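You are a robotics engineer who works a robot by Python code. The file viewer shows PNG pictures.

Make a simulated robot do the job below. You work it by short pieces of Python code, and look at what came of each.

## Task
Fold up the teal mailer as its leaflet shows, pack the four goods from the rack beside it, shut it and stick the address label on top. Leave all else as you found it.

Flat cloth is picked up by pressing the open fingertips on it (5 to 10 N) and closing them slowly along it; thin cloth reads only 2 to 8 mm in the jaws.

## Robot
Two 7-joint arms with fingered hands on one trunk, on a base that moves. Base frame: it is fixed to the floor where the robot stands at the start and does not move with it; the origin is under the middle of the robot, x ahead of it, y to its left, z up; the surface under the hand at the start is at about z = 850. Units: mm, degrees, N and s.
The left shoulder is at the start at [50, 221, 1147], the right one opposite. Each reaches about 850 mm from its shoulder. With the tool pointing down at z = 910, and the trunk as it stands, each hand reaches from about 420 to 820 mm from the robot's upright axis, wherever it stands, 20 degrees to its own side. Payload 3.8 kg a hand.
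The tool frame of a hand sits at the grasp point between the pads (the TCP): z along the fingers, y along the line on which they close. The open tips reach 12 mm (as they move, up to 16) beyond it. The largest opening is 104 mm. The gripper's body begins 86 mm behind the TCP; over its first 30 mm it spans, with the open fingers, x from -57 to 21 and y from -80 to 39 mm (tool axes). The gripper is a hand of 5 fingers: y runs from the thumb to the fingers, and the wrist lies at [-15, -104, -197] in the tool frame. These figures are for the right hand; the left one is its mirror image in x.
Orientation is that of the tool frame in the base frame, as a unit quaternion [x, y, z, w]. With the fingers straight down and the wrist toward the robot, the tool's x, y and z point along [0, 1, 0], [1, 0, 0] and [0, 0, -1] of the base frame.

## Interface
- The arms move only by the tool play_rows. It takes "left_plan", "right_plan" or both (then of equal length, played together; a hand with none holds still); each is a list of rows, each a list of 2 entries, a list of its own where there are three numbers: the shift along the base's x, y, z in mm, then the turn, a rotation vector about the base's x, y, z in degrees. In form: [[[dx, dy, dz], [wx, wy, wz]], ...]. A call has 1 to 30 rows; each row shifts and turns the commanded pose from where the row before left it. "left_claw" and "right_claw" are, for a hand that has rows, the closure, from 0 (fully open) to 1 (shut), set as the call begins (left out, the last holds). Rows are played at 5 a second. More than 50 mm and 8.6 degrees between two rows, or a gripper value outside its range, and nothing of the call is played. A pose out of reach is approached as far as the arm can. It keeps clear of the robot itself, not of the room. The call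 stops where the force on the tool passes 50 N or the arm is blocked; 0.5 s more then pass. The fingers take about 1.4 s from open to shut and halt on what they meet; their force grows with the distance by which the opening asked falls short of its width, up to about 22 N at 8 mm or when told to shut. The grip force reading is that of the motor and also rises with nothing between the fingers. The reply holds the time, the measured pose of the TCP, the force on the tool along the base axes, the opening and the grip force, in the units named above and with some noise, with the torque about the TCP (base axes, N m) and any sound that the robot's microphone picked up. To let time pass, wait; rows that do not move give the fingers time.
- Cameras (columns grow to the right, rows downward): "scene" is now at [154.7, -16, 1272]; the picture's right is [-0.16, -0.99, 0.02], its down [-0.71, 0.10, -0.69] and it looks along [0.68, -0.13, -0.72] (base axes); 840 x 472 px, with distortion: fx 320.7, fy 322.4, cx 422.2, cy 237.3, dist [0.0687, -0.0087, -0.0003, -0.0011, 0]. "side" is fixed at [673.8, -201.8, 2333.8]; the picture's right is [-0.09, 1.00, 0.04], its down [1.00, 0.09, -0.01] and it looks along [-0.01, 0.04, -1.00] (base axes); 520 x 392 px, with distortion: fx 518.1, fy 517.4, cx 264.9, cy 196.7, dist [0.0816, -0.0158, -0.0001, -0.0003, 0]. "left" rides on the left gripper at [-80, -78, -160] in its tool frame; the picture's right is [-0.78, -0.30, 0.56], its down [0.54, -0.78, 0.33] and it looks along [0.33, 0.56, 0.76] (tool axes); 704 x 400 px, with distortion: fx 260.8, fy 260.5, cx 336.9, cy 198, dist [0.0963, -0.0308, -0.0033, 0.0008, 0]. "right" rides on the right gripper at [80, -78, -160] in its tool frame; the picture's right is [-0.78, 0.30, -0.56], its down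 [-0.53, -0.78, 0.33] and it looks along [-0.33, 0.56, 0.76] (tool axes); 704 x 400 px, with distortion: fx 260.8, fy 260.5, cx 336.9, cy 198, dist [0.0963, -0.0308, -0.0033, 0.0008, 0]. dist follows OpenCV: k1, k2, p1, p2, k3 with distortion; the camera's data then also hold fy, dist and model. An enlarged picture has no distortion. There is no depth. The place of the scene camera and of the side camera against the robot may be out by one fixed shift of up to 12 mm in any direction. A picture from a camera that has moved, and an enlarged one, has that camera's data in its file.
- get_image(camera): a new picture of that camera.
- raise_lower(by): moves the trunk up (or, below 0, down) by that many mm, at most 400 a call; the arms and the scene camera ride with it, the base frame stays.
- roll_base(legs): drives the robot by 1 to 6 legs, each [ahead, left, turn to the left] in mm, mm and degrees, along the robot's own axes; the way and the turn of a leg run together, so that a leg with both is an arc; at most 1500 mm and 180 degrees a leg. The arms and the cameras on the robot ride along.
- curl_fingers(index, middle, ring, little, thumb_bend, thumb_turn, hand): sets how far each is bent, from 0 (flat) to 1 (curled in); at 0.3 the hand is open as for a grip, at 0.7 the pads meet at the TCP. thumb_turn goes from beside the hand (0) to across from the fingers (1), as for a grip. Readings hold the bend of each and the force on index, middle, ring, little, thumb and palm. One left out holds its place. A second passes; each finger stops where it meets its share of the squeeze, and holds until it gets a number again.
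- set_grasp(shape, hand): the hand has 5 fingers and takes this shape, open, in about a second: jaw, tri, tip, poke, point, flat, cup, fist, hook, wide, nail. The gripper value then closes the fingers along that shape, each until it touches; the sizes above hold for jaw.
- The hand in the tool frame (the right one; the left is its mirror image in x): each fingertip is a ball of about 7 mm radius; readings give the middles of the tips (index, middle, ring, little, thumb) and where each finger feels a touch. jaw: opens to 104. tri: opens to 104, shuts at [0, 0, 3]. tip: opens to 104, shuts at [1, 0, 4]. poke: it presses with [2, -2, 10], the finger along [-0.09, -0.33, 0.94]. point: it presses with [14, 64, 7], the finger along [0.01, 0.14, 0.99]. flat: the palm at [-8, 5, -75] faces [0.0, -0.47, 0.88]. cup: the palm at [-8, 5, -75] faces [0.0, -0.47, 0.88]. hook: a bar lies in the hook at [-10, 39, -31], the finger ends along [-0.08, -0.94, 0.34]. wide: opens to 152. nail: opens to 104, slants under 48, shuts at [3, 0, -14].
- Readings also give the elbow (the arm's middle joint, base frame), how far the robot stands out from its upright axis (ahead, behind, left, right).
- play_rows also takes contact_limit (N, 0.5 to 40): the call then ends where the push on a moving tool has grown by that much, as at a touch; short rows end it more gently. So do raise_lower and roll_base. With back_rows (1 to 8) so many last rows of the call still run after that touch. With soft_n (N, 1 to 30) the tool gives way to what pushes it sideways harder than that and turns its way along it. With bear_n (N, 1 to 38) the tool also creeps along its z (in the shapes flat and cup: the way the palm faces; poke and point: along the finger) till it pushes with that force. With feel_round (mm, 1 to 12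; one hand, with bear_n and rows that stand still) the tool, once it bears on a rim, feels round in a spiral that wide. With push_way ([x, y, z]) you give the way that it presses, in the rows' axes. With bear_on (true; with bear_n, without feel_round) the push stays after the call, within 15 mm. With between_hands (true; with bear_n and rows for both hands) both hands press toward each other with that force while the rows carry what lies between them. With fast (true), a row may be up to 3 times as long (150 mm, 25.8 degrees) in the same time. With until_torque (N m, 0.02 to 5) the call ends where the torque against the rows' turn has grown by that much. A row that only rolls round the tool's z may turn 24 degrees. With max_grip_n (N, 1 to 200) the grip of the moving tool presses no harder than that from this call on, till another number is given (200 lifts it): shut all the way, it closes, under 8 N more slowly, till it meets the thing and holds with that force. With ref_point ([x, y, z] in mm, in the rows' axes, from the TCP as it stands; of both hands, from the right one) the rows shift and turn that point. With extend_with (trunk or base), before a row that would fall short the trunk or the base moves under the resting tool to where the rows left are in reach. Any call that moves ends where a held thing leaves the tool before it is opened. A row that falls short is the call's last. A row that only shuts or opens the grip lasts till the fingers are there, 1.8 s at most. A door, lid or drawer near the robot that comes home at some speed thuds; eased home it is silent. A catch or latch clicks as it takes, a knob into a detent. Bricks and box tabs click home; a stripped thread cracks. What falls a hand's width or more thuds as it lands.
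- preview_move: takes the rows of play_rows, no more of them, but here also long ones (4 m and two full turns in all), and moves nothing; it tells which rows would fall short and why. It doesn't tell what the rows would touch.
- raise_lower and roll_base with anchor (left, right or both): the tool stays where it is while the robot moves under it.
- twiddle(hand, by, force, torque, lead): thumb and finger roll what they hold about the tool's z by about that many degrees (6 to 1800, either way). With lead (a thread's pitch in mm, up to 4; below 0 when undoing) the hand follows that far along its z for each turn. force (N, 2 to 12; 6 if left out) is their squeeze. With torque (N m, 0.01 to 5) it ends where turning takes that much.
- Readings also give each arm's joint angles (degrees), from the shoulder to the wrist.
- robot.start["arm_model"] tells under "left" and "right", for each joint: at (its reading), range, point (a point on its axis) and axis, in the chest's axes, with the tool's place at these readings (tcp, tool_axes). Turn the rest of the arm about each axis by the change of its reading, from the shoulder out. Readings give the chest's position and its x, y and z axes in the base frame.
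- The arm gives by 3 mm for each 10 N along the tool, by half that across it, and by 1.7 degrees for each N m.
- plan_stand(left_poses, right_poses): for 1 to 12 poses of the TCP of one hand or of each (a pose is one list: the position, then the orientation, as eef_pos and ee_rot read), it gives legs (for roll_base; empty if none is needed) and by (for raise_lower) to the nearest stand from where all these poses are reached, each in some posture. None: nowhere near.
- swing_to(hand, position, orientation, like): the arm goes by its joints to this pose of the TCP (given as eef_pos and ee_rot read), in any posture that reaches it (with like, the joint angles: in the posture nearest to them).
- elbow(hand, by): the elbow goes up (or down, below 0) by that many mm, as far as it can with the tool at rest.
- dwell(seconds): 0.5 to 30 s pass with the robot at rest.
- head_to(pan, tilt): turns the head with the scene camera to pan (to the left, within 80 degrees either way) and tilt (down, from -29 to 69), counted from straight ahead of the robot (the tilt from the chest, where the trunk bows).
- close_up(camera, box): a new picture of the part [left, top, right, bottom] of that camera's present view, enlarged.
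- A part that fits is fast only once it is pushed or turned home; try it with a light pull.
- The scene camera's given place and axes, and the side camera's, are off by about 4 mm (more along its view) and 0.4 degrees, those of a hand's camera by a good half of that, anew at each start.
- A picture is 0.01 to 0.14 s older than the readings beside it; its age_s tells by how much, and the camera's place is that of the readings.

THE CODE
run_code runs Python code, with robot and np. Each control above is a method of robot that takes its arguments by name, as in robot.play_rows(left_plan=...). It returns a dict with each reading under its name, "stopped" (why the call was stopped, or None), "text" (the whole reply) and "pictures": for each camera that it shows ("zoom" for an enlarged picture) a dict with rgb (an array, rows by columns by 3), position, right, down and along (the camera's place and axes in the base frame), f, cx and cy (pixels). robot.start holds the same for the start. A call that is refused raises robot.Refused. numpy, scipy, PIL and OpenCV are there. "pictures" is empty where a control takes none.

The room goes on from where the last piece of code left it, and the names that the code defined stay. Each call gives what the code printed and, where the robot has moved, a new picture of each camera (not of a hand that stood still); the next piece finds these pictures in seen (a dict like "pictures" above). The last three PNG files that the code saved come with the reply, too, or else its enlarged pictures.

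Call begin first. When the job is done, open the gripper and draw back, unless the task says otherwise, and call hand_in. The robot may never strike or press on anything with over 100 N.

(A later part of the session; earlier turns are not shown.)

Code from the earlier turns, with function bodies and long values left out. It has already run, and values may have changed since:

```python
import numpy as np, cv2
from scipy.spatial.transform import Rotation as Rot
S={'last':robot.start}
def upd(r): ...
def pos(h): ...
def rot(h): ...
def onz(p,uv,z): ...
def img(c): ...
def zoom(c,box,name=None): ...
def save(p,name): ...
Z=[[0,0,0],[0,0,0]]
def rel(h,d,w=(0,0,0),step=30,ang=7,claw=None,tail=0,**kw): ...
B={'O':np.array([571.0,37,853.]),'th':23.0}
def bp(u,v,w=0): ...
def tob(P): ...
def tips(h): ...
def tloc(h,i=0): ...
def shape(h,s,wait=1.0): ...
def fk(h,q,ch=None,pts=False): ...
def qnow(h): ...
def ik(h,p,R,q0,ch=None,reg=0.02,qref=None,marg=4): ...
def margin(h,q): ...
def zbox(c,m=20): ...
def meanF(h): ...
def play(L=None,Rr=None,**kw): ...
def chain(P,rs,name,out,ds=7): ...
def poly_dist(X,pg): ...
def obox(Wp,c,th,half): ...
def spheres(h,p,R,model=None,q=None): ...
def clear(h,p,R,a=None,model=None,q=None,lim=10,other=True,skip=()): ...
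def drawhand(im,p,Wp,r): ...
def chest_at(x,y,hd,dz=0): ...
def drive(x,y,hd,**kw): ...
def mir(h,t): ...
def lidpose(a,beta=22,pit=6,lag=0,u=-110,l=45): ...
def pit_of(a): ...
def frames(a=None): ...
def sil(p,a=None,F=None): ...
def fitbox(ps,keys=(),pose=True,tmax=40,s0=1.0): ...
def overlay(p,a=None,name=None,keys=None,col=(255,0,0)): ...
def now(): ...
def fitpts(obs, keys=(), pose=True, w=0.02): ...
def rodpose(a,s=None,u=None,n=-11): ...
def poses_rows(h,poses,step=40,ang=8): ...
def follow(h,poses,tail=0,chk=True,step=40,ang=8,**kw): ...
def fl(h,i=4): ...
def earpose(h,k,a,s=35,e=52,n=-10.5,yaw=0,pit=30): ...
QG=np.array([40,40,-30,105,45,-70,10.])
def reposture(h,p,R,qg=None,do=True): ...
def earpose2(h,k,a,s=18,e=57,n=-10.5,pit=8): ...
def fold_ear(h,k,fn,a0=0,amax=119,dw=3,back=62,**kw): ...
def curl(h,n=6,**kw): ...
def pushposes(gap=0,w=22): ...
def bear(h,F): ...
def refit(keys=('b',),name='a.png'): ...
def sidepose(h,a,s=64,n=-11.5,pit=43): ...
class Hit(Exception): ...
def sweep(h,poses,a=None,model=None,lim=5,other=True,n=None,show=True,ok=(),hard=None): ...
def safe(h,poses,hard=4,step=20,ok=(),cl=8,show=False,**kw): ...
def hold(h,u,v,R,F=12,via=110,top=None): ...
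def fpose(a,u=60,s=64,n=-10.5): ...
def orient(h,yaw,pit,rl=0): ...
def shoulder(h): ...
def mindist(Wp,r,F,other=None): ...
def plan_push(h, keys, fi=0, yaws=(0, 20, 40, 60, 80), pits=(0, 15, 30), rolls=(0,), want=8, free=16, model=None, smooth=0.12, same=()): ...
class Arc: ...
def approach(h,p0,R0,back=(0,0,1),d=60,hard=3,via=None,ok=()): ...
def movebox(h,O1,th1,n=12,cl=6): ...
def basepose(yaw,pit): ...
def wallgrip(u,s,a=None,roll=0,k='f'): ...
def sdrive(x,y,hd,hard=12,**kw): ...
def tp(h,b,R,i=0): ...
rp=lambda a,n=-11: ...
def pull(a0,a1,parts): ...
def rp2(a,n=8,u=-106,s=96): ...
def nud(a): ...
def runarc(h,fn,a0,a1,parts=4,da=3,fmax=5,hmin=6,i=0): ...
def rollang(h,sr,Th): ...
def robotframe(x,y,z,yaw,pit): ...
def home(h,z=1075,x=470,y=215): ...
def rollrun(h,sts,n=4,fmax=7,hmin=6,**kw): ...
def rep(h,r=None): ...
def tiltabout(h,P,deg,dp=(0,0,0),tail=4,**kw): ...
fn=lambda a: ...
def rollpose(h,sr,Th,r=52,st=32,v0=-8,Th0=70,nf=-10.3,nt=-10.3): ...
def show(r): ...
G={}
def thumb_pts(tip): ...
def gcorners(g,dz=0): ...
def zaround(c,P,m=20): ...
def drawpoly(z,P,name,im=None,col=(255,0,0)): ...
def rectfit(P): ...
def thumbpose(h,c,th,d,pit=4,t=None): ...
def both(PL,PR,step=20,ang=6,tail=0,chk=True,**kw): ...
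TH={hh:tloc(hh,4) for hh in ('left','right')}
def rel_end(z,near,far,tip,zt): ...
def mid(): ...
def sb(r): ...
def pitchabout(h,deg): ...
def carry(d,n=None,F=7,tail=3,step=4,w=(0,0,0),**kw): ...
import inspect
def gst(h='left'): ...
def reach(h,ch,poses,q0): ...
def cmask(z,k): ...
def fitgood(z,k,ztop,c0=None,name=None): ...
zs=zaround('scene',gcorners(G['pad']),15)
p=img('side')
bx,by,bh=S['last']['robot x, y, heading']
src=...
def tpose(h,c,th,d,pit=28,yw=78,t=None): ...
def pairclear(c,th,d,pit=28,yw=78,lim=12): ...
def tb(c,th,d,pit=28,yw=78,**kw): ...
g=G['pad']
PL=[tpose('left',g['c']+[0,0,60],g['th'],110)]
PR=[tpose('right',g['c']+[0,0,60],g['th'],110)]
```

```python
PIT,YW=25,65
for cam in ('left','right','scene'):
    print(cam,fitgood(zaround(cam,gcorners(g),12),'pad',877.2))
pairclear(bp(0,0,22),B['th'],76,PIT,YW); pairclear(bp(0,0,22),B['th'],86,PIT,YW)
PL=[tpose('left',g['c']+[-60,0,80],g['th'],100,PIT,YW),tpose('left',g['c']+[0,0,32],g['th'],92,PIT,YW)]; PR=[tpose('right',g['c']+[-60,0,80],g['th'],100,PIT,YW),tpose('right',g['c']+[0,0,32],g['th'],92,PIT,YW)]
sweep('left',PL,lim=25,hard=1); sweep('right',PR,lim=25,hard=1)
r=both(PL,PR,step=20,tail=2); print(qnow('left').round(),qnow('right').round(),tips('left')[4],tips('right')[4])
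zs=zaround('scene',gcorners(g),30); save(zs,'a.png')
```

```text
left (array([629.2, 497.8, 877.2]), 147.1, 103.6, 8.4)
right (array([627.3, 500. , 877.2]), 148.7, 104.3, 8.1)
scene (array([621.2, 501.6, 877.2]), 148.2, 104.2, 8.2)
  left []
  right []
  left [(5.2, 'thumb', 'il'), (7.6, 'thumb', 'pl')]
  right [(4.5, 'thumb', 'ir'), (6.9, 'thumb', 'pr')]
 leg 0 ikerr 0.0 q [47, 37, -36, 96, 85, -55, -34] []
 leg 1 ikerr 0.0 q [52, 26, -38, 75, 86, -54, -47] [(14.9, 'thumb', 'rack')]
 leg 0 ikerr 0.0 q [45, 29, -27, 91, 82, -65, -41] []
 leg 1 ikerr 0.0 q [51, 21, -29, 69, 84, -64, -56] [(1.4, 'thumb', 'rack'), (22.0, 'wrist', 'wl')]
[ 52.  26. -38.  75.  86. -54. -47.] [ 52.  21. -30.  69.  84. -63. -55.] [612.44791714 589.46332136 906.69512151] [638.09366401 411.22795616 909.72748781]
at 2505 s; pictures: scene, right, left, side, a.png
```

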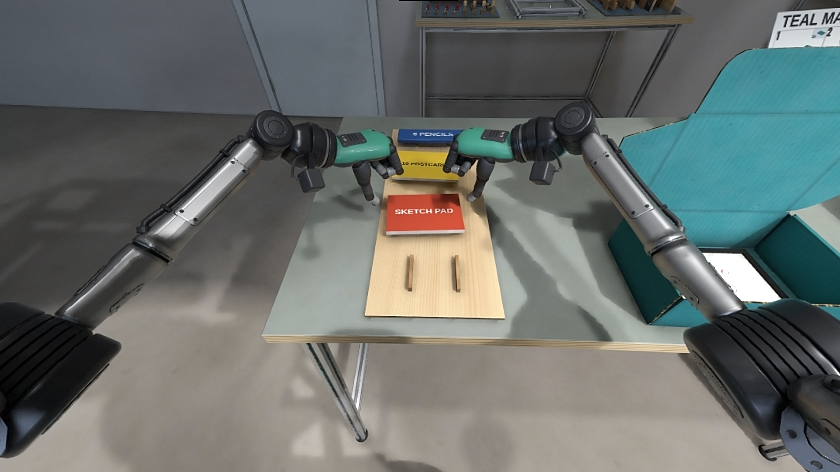

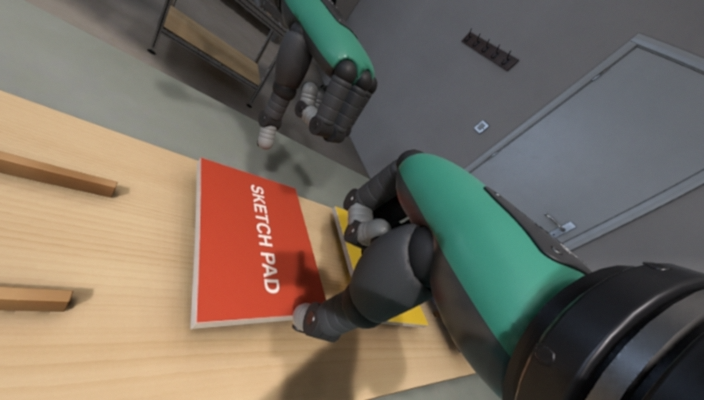

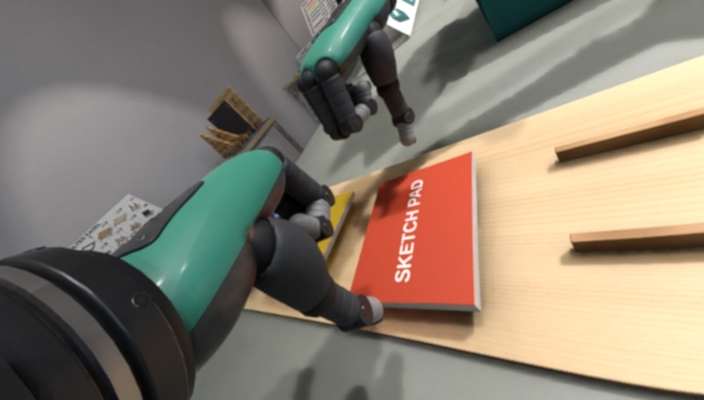

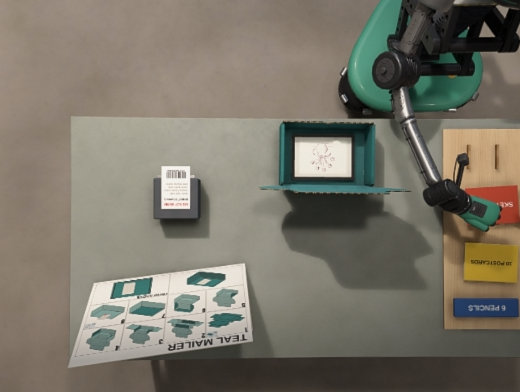

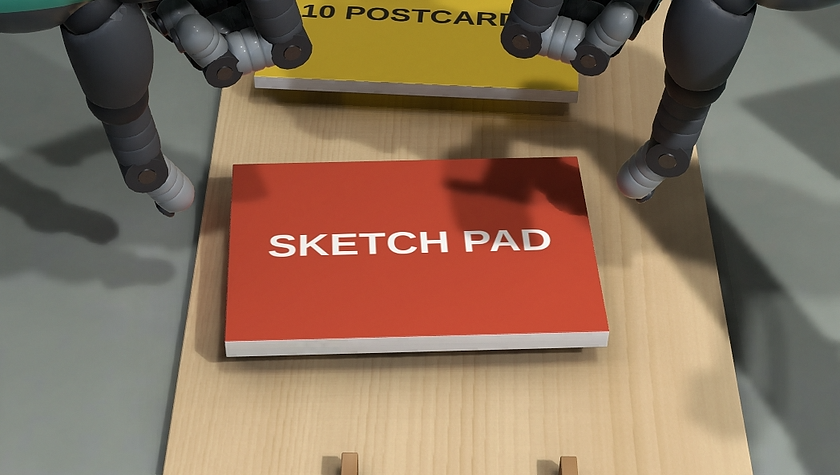

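```python
src='''
def avgpose(n=3):
    P={h:[] for h in ('left','right')}
    for i in range(n):
        upd(robot.dwell(seconds=0.5))
        for h in P: P[h].append(pos(h)+rot(h).apply(TH[h]))
    return {h:np.mean(P[h],0) for h in P}
def axes(th):
    a=np.radians(th); return np.array([np.sin(a),-np.cos(a),0]),np.array([np.cos(a),np.sin(a),0])
def mv2(dL,dR,step=3,tail=3,w=(0,0,0),**kw):
    n=max(1,int(np.ceil(max(np.linalg.norm(dL),np.linalg.norm(dR))/step)))
    L=[[(np.array(dL,float)/n).tolist(),[0,0,0]]]*n+[Z]*tail; Rr=[[(np.array(dR,float)/n).tolist(),[0,0,0]]]*n+[Z]*tail
    return play(L,Rr,**kw)
def tto(c,th,d,step=3,**kw):
    eu,ev=axes(th); P=avgpose(2)
    return mv2(c-d*eu-P['left'],c+d*eu-P['right'],step,**kw)
def s2():
    r=S['last']; a,b=tips('left')[4],tips('right')[4]
    print('L',a.round(1),'R',b.round(1),'span %.1f'%np.linalg.norm(a-b),'ff',r['left_finger forces'][4],r['right_finger forces'][4],'FL',meanF('left').round(1),'FR',meanF('right').round(1),[ (r.get(h+'_touch') or [None]*5)[4] for h in ('left','right')])
'''
exec(src); open('lib34.py','w').write(src)
TH={h:np.mean([tloc(h,4) for _ in [upd(robot.dwell(seconds=0.5)) for i in range(1)]],0) for h in ('left','right')}; TH={'left':np.array([0,-48.1,3.3]),'right':np.array([0,-48.1,3.3])}
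c=np.array([628,499,871.0]); eu,ev=axes(8.2)
r=tto(c,8.2,88,step=4,contact_limit=2); s2()
r=tto(c,8.2,83,step=2); s2()
for k in range(8):
    r=mv2(eu*1.5,-eu*1.5); s2()
    if min(r['left_finger forces'][4],r['right_finger forces'][4])>4.5: break
zs=zaround('scene',gcorners(g),30); save(zs,'a.png')
```

```text
L [615.7 586.1 872.2] R [641.7 411.2 869.4] span 176.8 ff 0.0 0.0 FL [ 0.1  0.2 -0.1] FR [ 0.1  0.2 -0.1] [None, None]
L [614.8 580.6 872.4] R [639.9 417.  869.8] span 165.5 ff 0.1 0.0 FL [-0.2  0.3  0. ] FR [ 0.1 -0.  -0.1] [None, None]
L [615.8 577.3 872. ] R [638.2 417.9 869.7] span 161.0 ff 0.3 0.4 FL [-0.2 -0.  -0. ] FR [-0.1 -0.2 -0.2] [[-3.7, -41.7, 6.5], [3.3, -41.5, 6.1]]
L [615.9 578.6 871.4] R [638.5 416.6 869.6] span 163.5 ff 1.0 0.9 FL [-0.3  0.8  0.2] FR [ 0.  -0.6  0.6] [[-2.1, -44.9, 5.2], [3.2, -44.2, 4.3]]
L [616.6 576.8 871.1] R [639.1 419.6 870.4] span 158.8 ff 1.7 1.6 FL [-0.2  1.8  0.1] FR [ 0.3 -1.3  0.3] [[-1.0, -44.8, 6.0], [1.7, -45.9, 5.7]]
L [616.4 578.  872.6] R [639.4 418.6 870.8] span 161.1 ff 2.5 2.1 FL [-0.3  2.5  0.8] FR [ 0.2 -2.1  0.5] [[-0.3, -45.3, 5.3], [0.6, -45.7, 5.2]]
L [616.1 577.2 871.6] R [638.8 418.2 870.4] span 160.6 ff 3.2 3.0 FL [-0.1  3.   0.7] FR [ 0.3 -2.8  0.8] [[-0.3, -46.6, 5.8], [1.0, -47.0, 3.8]]
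L [617.6 576.4 871.7] R [637.2 418.5 870. ] span 159.2 ff 3.3 3.4 FL [-0.6  3.8  0.6] FR [ 0.6 -3.4  0.9] [[-0.3, -47.5, 3.7], [0.2, -48.2, 3.8]]
L [615.7 577.3 872. ] R [639.1 419.  869. ] span 160.1 ff 4.2 4.5 FL [-0.2  4.   0.6] FR [ 0.5 -4.1  1.1] [[1.4, -48.4, 3.7], [-0.5, -50.2, 4.3]]
L [615.3 576.6 870.6] R [638.8 418.9 869.7] span 159.4 ff 4.5 5.0 FL [-0.8  5.1  1.9] FR [ 1.  -5.1  1.4] [[1.5, -49.5, 4.1], [-1.5, -49.7, 4.4]]
at 2520 s; pictures: scene, right, left, side, a.png
```

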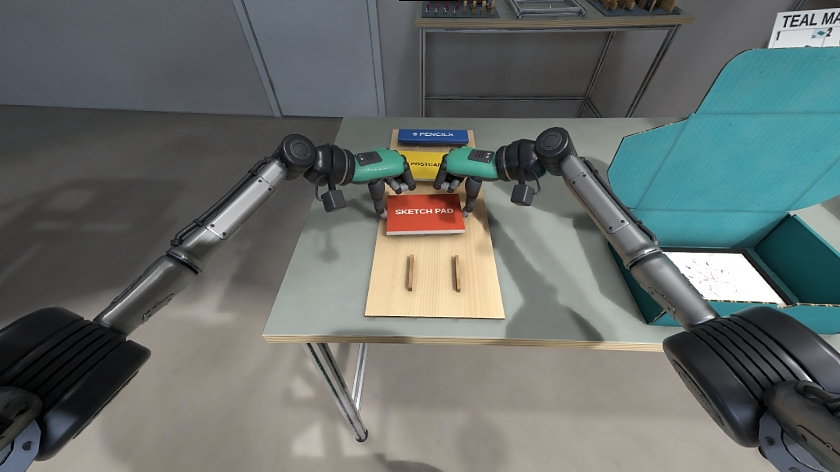

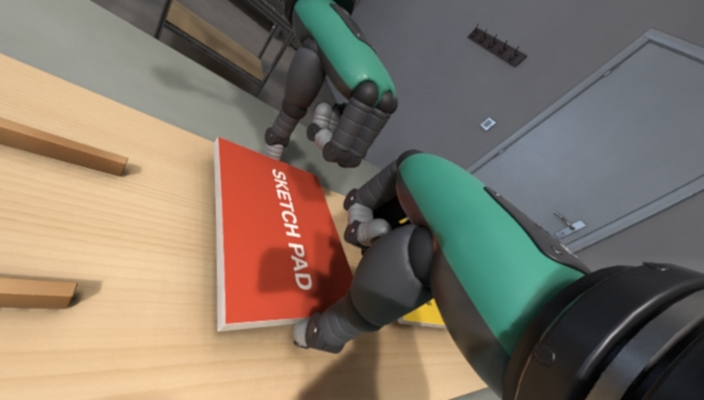

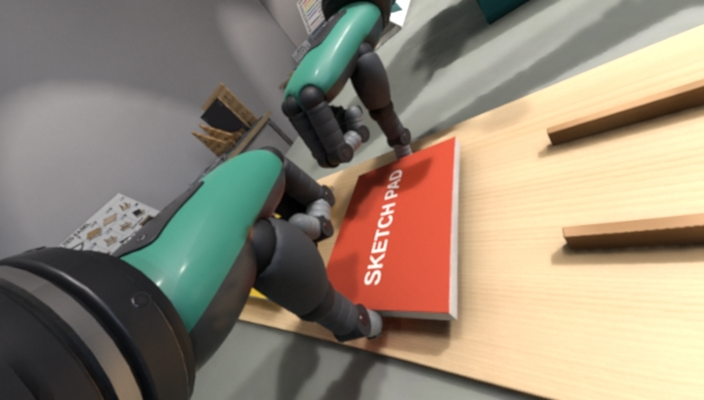

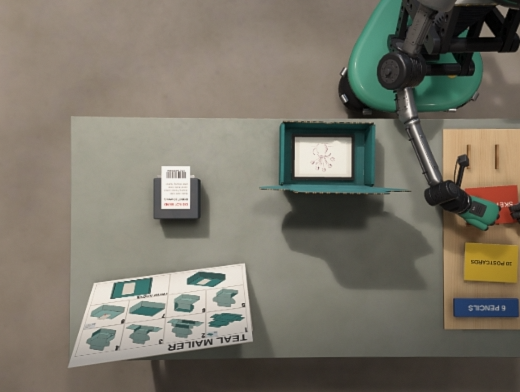

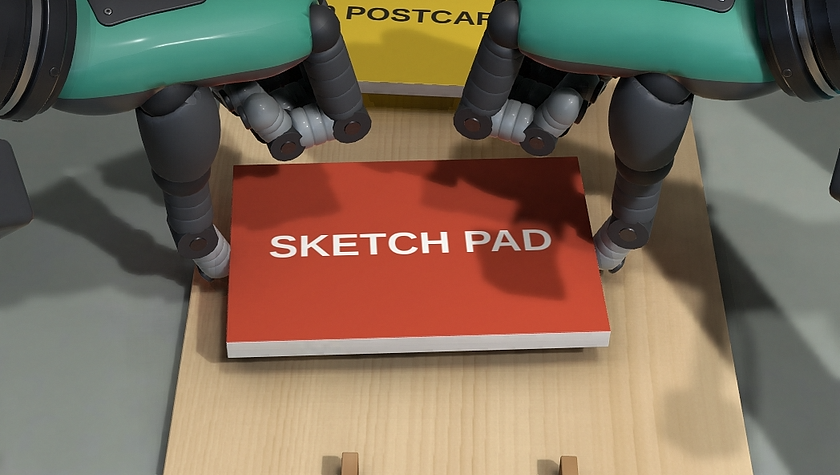

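```python
r=mv2([0,0,9],[0,0,9],step=2); s2()
z0=zaround('scene',gcorners(g),30); save(z0,'a.png')
for k in range(2):
    r=upd(robot.dwell(seconds=4)); s2()
z1=zaround('scene',gcorners(g),30); save(z1,'b.png')
```

```text
L [615.9 577.5 879.5] R [638.4 418.6 878.7] span 160.5 ff 4.4 4.4 FL [-0.7  4.4 -0.5] FR [ 0.8 -4.5 -0.3] [[0.3, -50.9, 3.0], [0.4, -49.6, 4.1]]
L [616.6 576.1 879.7] R [638.3 418.6 878.6] span 159.0 ff 4.9 4.8 FL [-0.7  4.6 -0.5] FR [ 0.9 -4.6 -0.5] [[0.9, -50.7, 3.9], [-0.8, -51.3, 5.5]]
L [616.6 576.1 879.7] R [638.3 418.6 878.6] span 159.0 ff 5.0 4.9 FL [-0.7  4.4 -0.5] FR [ 0.7 -4.8 -0.5] [[0.9, -50.7, 4.1], [-1.1, -51.3, 4.6]]
at 2530 s; pictures: scene, right, left, side, a.png, b.png
```

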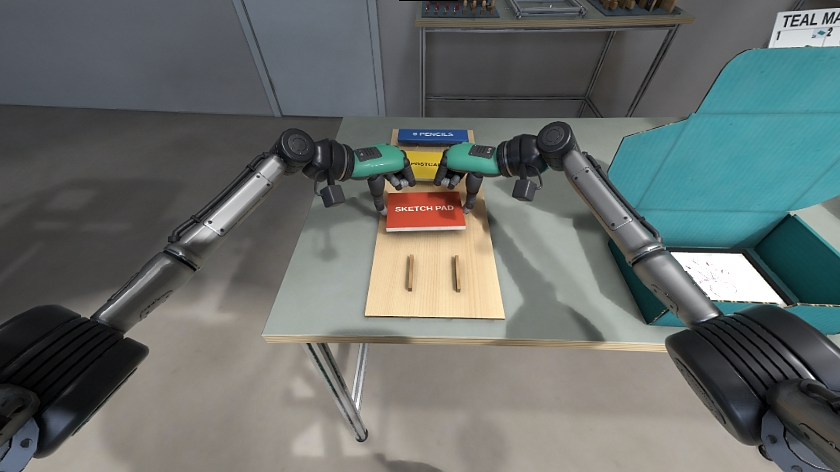

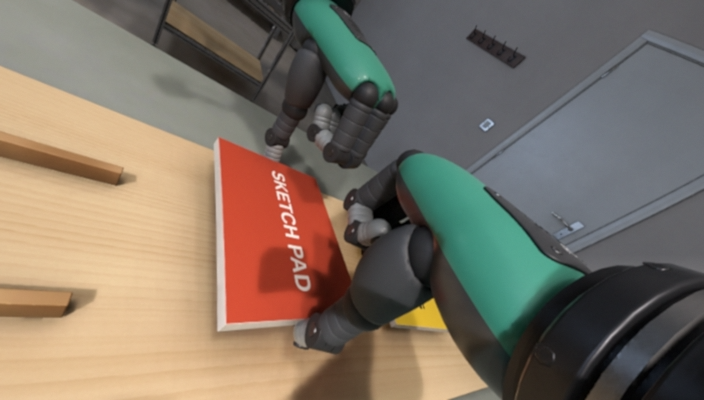

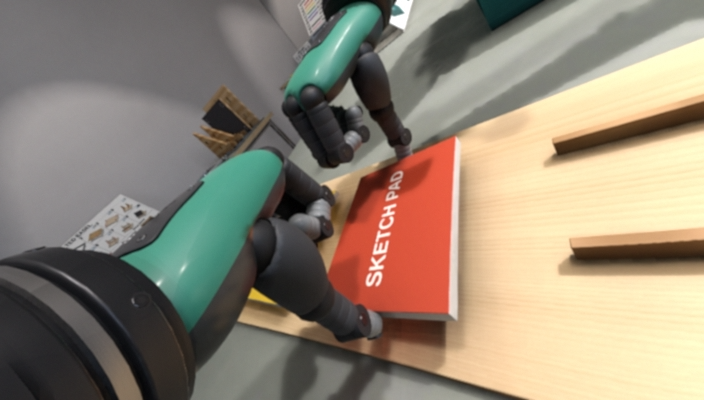

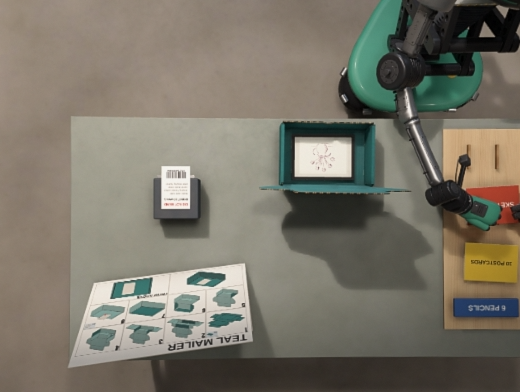

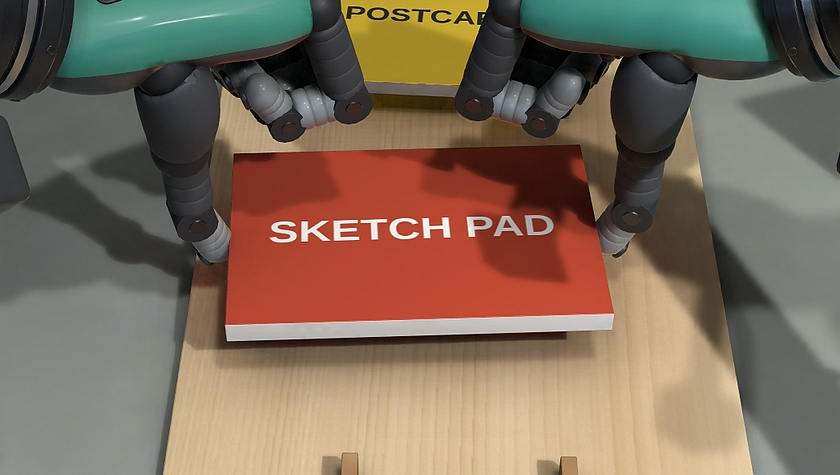

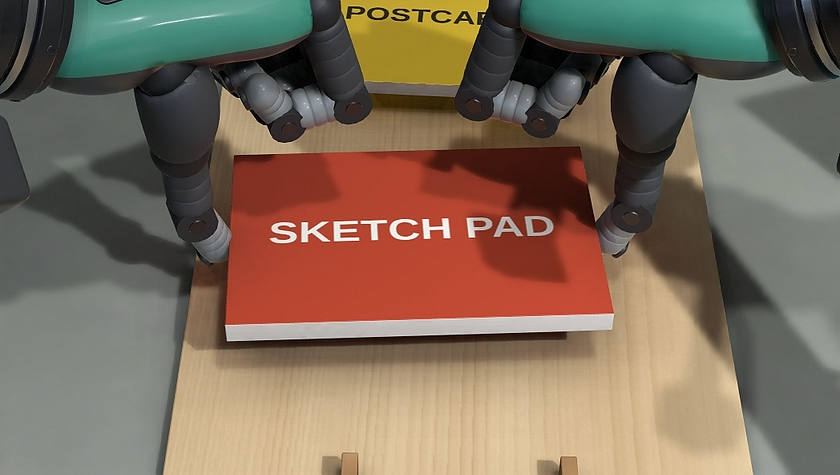

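```python
d=np.array([0,0,15.]); r=mv2(d,d,step=5,tail=0)
d=np.array([-60,-6,5.]); r=mv2(d,d,step=10,tail=0)
d=np.array([-62,-6,68.]); r=mv2(d,d,step=12,tail=3); s2()
bx,by,bh=S['last']['robot x, y, heading']; dth=B['th']-8.2
off=Rot.from_euler('z',dth,degrees=True).apply(mid()-[bx,by,0]); tgt=bp(0,-16,0)-off; print(tgt)
sdrive(tgt[0],tgt[1],bh+dth); r=upd(robot.dwell(seconds=0.5)); s2(); print(tob(mid()).round(1))
z=zbox('side',10); save(z,'a.png'); z=zbox('scene',10); save(z,'b.png')
```

```text
L [493.5 566.4 967.8] R [514.9 406.  966.4] span 161.8 ff 4.5 4.6 FL [-0.9  4.9 -0.2] FR [ 0.6 -5.  -0.5] [[1.9, -50.4, 3.3], [-1.0, -50.1, 3.6]]
[  35.36727063    6.78779192 -114.12758698]
base [28.8, 1.2, 1.4] None left_touch: [-, -, -, -, [0.9, -50.9, 4.3]] / right_touch: [-, -, -, -, [-0.3, -51.9, 2.9]] / stops so far: 1, the hardest at 53 N
L [508.3  83.9 967.7] R [516.4 -74.9 966.6] span 158.9 ff 4.9 4.8 FL [-0.2  4.6 -0.2] FR [ 0.2 -4.9 -0.5] [[1.0, -51.2, 3.7], [-0.8, -50.8, 2.7]]
[ 11.6 -19.5 114.1]
at 2541 s; pictures: scene, right, left, side, a.png, b.png
```

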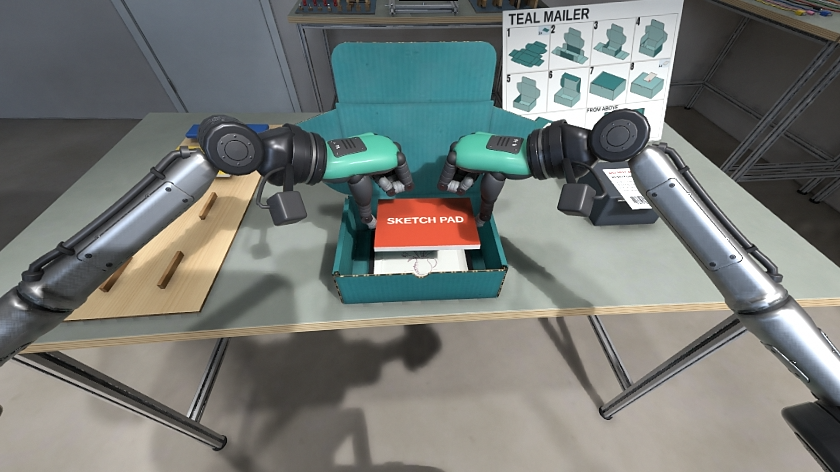

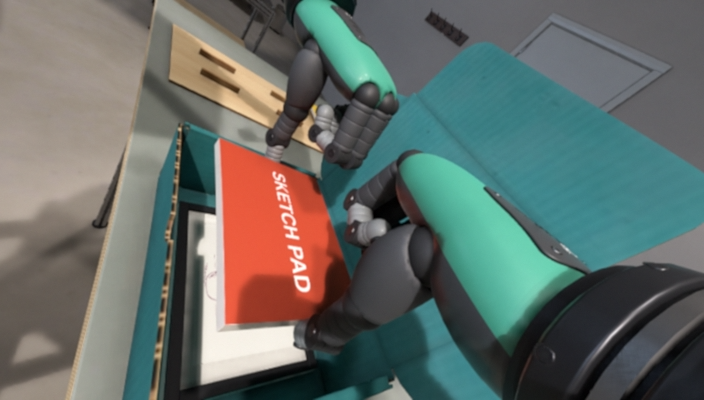

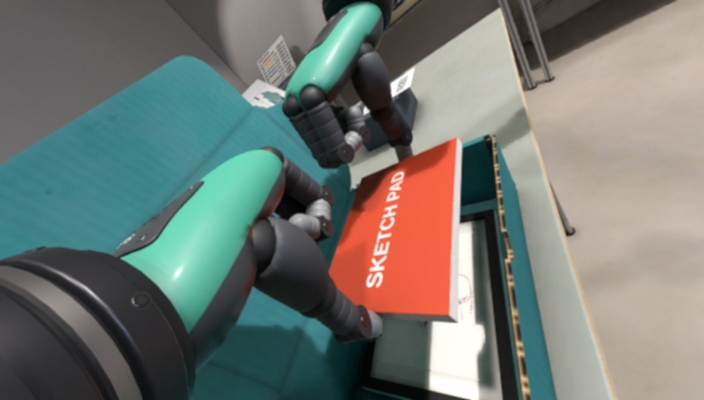

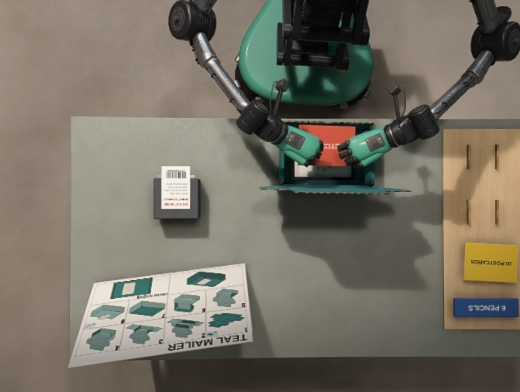

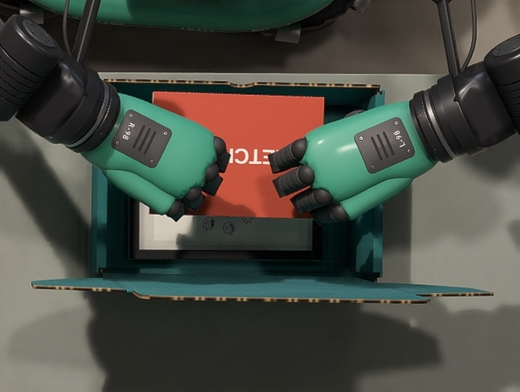

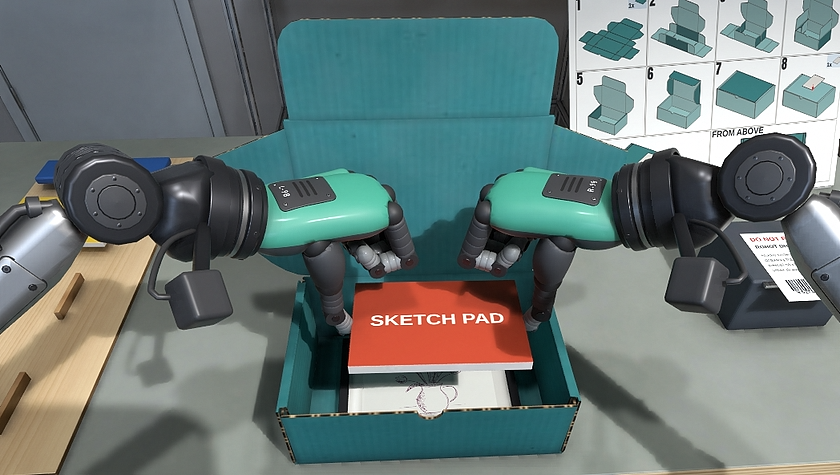

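```python
d=bp(1,2,112)-mid(); r=mv2(d,d,step=7,tail=2)
d=bp(1,2,32)-mid(); r=mv2(d,d,step=7,tail=3,contact_limit=3); s2(); print(tob(mid()).round(1))
r=mv2([0,0,-16],[0,0,-16],step=1,tail=0,contact_limit=1.5); r=upd(robot.dwell(seconds=0.5)); s2(); print(tob(tips('left')[4]).round(1),tob(tips('right')[4]).round(1))
```

```text
L [528.3  95.6 886. ] R [537.2 -64.2 885. ] span 160.0 ff 4.7 4.8 FL [-0.3  4.6 -0.6] FR [ 0.  -4.5 -0.7] [[1.5, -49.6, 4.2], [-1.2, -51.1, 3.1]]
[ 1.9  1.7 32.5]
stopped: stopped in row 15 (left hand): the force on the tool changed by as much as was asked; the comma
L [530.1  98.6 873.5] R [538.6 -61.6 872.5] span 160.5 ff 4.7 5.0 FL [-0.6  4.2  0.5] FR [-0.1 -4.2  0.2] [[-0.5, -50.9, 4.2], [-1.0, -50.8, 4.9]]
[-81.    4.9  20.5] [79.5  1.9 19.5]
at 2551 s; pictures: scene, right, left, side
```

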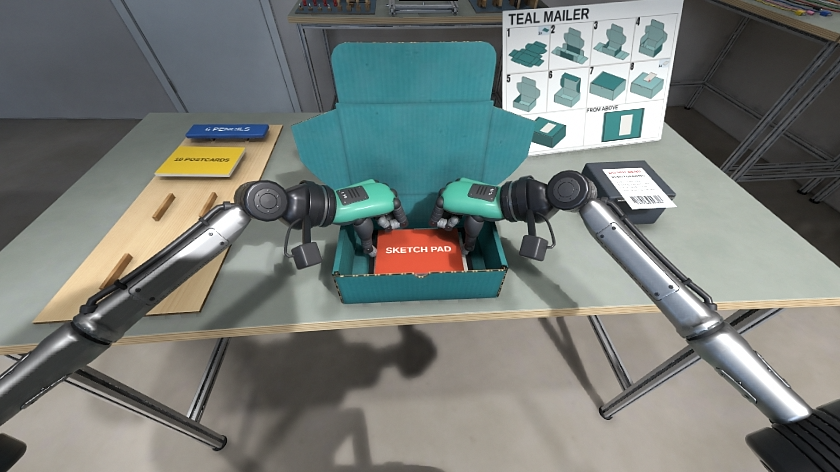

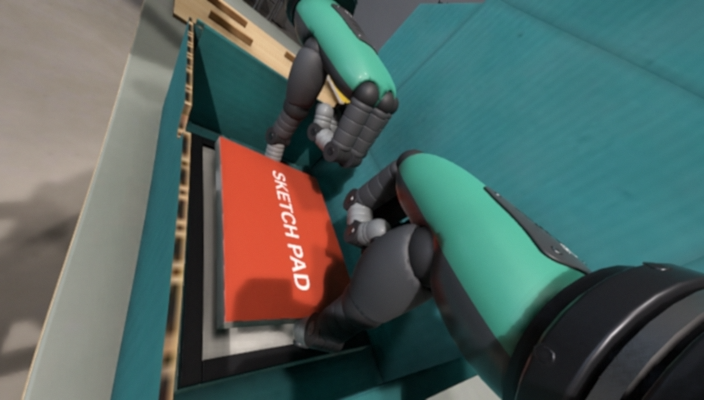

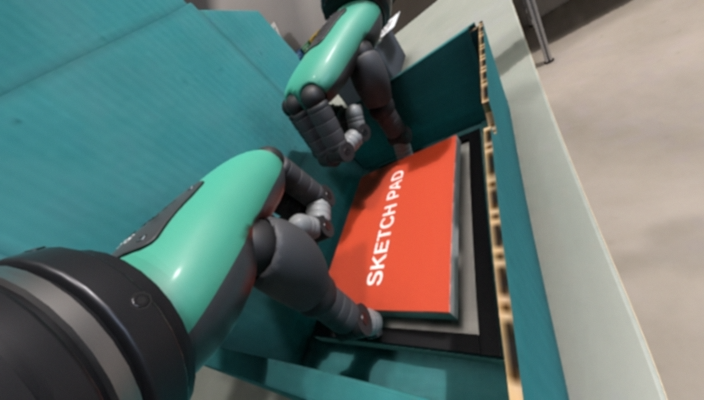

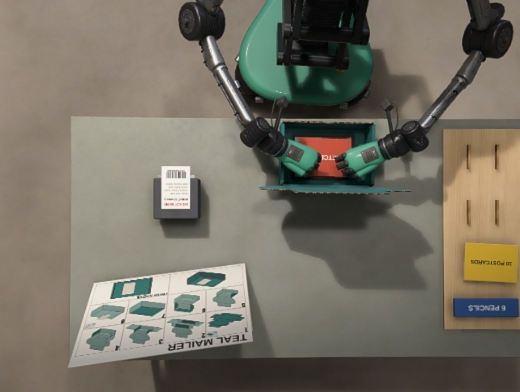

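```python
eu,ev=axes(B['th'])
r=mv2(-eu*9+[0,0,1.2],eu*9+[0,0,1.2],step=1.5); s2()
r=mv2(-eu*5,eu*5,step=1); s2(); print(tob(tips('left')[4]).round(1),tob(tips('right')[4]).round(1))
r=mv2([0,0,14],[0,0,14],step=3); s2()
if max(r['left_finger forces'][4],r['right_finger forces'][4])<0.4:
    r=mv2([0,0,90],[0,0,90],step=12,tail=0,contact_limit=None) if False else mv2([0,0,90],[0,0,90],step=12,tail=0)
    r=mv2(-eu*50-ev*20+[0,0,20],eu*50-ev*20+[0,0,20],step=15)
z=zbox('side',10); save(z,'a.png'); z=zbox('scene',10); save(z,'b.png')
```

```text
L [529.5  95.8 876.1] R [537.8 -62.4 879. ] span 158.5 ff 0.2 0.0 FL [ 0.  -0.2 -0.6] FR [ 0.3 -0.1 -0. ] [None, None]
L [528.4 100.9 878.1] R [539.  -69.  876.7] span 170.2 ff 0.1 0.0 FL [-0.1  0.1  0.3] FR [ 0.2  0.  -0. ] [None, None]
[-83.4   3.3  25.1] [86.8  1.8 23.7]
L [529.9 100.8 890.7] R [537.8 -66.  889.4] span 167.0 ff 0.0 0.1 FL [-0.2 -0.3  0.2] FR [ 0.  -0.2 -0.1] [None, None]
at 2560 s; pictures: scene, right, left, side, a.png, b.png
```

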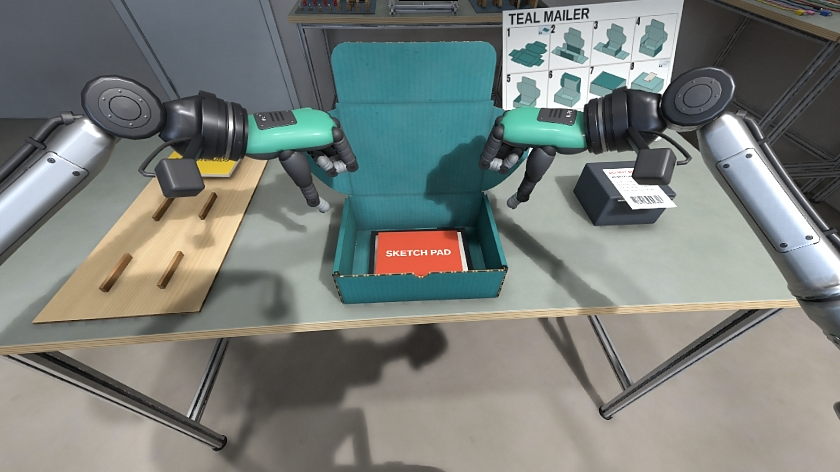

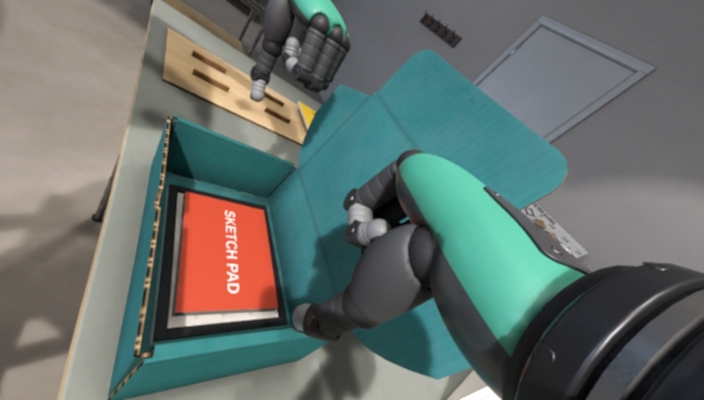

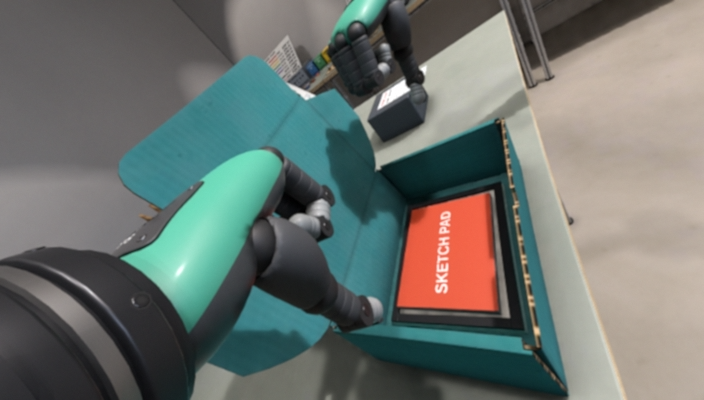

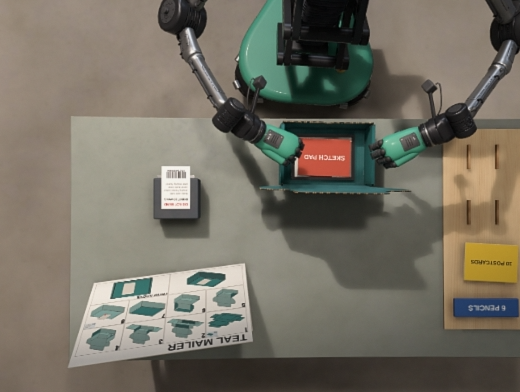

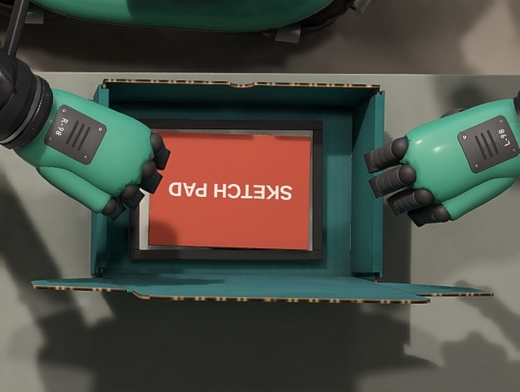

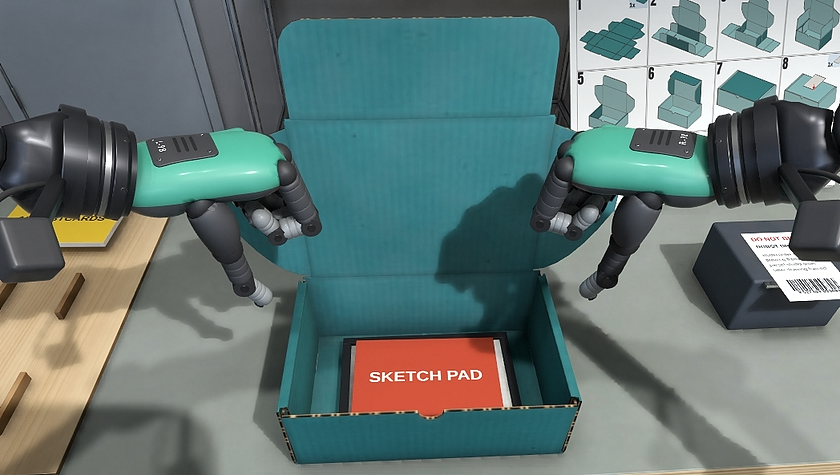

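```python
g=G['cards']
for yw in (40,48,55,65):
    print('yaw',yw); pairclear(bp(0,0,29),B['th'],72,25,yw,lim=14); pairclear(bp(0,0,29),B['th'],86,25,yw,lim=14)
    for bx in (70,100,125):
        ch=chest_at(bx,460,3); o=[]
        for h in ('left','right'):
            p_,R=tpose(h,[785.5,509,870],2,90,25,yw); q,e=ik(h,p_,R,QG,ch,qref=QG); Wp,rr,n=spheres(h,p_,R,None,None)
            P=fk(h,q,ch,True)[2]; oo=[]; chain([P[5],P[4],P[3]],[30,36,58],'f',oo,25)
            o.append((round(float(e),1),int(q[3]),int(margin(h,q).min()),int(mindist(np.array([x[0] for x in oo]),np.array([x[1] for x in oo]),frames()).min())))
        print('   ',bx,o)
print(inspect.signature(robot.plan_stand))
```

```text
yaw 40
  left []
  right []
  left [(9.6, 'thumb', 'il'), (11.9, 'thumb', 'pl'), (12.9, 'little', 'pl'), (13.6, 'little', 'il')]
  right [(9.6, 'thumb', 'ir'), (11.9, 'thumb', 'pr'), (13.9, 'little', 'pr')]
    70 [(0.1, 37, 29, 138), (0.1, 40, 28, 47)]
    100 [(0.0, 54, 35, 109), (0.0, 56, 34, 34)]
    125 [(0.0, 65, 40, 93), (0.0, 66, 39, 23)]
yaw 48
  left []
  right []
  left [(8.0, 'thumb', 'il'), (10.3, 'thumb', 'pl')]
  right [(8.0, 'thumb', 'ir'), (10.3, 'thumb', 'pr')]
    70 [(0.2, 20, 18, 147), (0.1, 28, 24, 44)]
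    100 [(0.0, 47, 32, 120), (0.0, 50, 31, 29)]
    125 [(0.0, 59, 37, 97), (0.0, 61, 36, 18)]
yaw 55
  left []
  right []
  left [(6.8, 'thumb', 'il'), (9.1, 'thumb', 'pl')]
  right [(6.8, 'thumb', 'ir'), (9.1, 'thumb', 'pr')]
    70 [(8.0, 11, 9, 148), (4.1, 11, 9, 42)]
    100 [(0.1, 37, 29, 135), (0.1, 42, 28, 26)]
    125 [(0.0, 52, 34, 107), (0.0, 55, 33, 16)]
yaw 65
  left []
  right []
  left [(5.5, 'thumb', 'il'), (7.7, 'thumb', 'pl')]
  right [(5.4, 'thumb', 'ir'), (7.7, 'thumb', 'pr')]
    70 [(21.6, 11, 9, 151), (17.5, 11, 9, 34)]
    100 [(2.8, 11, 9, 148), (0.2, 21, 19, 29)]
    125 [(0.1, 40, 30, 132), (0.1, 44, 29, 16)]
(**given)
at 2560 s; pictures: none, as the robot has not moved
```

```python
PIT,YW=28,52
bx,by,bh=S['last']['robot x, y, heading']
r=tb(np.array([505,10,990.]),2,100,PIT,YW,step=15)
sdrive(25,470,3); sdrive(92,470,3)
for cam in ('left','right','scene'):
    print(cam,fitgood(zaround(cam,gcorners(g),12),'cards',875.5))
zoom('side',[300,20,520,240],'a.png')
```

```text
base [27.8, 475.5, 3.0] None stops so far: 1, the hardest at 53 N
base [86.1, 468.1, 2.9] None stops so far: 1, the hardest at 53 N
left (array([789.4, 490.9, 875.5]), 117.6, 105.3, 1.8)
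right (array([786. , 513.2, 875.5]), 140.0, 104.0, 1.9)
scene (array([772.5, 512.8, 875.5]), 148.3, 122.6, 2.0)
at 2566 s; pictures: scene, right, left, side, a.png
```

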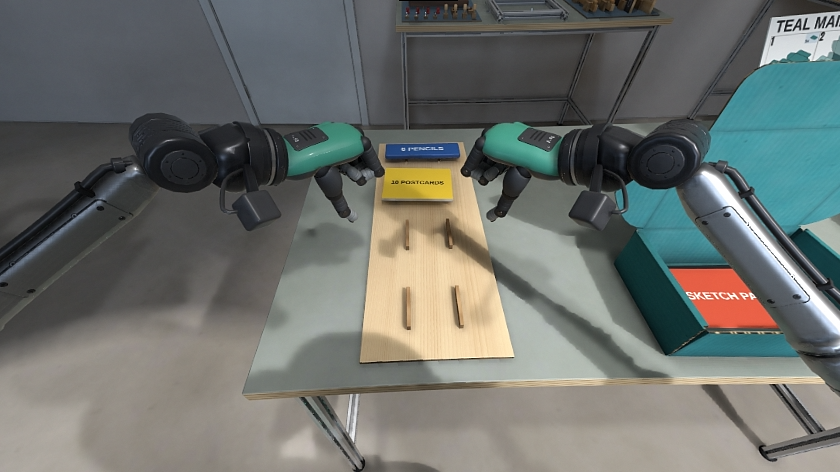

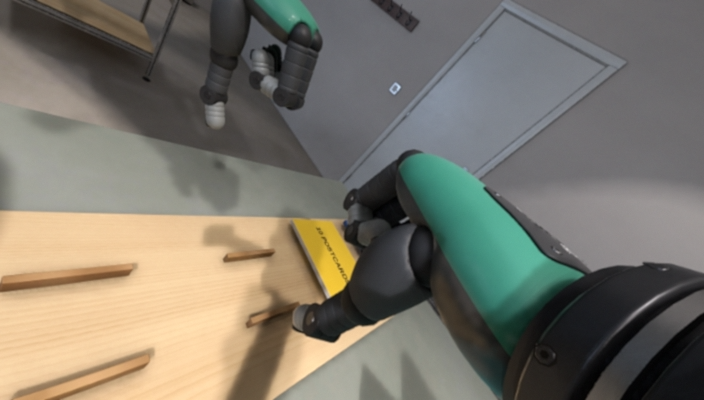

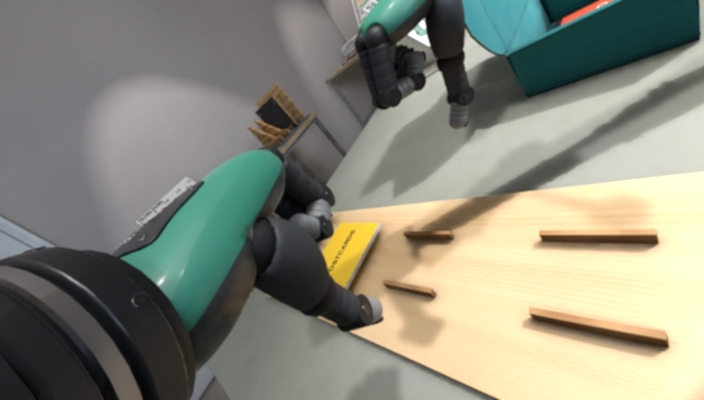

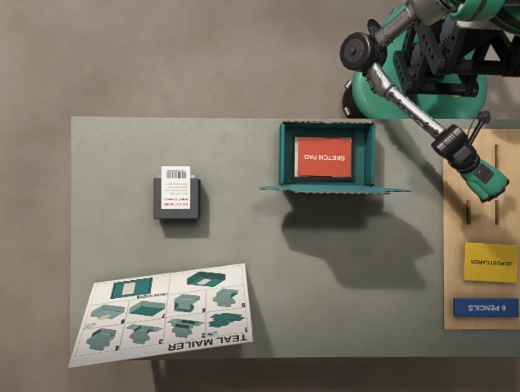

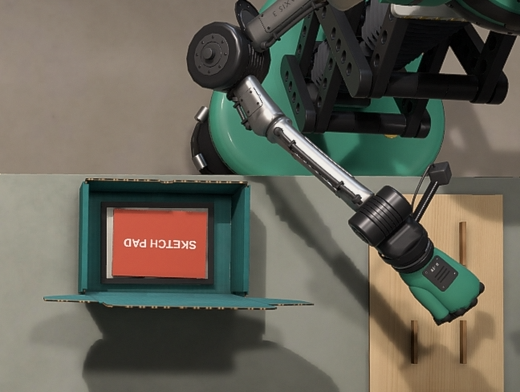

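```python
g['c']=np.array([787.5,510,875.5])
PL=[tpose('left',g['c']+[-90,0,70],2,90,PIT,YW),tpose('left',g['c']+[0,0,34],2,69,PIT,YW)]; PR=[tpose('right',g['c']+[-90,0,70],2,90,PIT,YW),tpose('right',g['c']+[0,0,34],2,90,PIT,YW)]
sweep('left',PL,lim=30,hard=1,other=False); sweep('right',PR,lim=30,hard=1,other=False)
r=both(PL,PR,step=20,tail=2); print(qnow('left').round(),qnow('right').round())
r=rel('left',[0,0,-16],step=5,contact_limit=1.5)
r=rel('left',[0,0,-16],step=1,contact_limit=1.2); r=upd(robot.dwell(seconds=0.5)); s2()
for cam in ('left','right','scene'):
    z=zaround(cam,gcorners(g),15); print(cam,fitgood(z,'cards',tips('left')[4][2]-7))
```

```text
leg 0 ikerr 0.0 q [51, 30, -37, 82, 79, -48, -33] []
 leg 1 ikerr 0.0 q [66, 11, -36, 41, 87, -48, -59] [(2.4, 'thumb', 'rack')]
 leg 0 ikerr 0.0 q [48, 24, -31, 84, 69, -51, -30] []
 leg 1 ikerr 0.0 q [63, 10, -29, 44, 79, -49, -57] [(2.7, 'thumb', 'rack'), (21.0, 'forearm', 'wl')]
[ 66.  11. -35.  41.  86. -48. -59.] [ 63.  10. -29.  44.  79. -49. -57.]
L [787.6 579.1 878.3] R [792.9 418.5 907.4] span 163.3 ff 0.4 0.1 FL [-0.1 -0.3  0.4] FR [-0.2  0.1  0.2] [[-3.7, -54.5, 10.8], None]
left (array([804.3, 494.6, 871.3]), 188.2, 121.3, 6.9)
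right (array([800.2, 513.4, 871.3]), 145.1, 120.3, 7.3)
scene (array([794.3, 513.4, 871.3]), 171.5, 108.1, 13.7)
at 2574 s; pictures: scene, right, left, side, 2347_zoom.png, 2349_zoom.png, 2351_zoom.png
```

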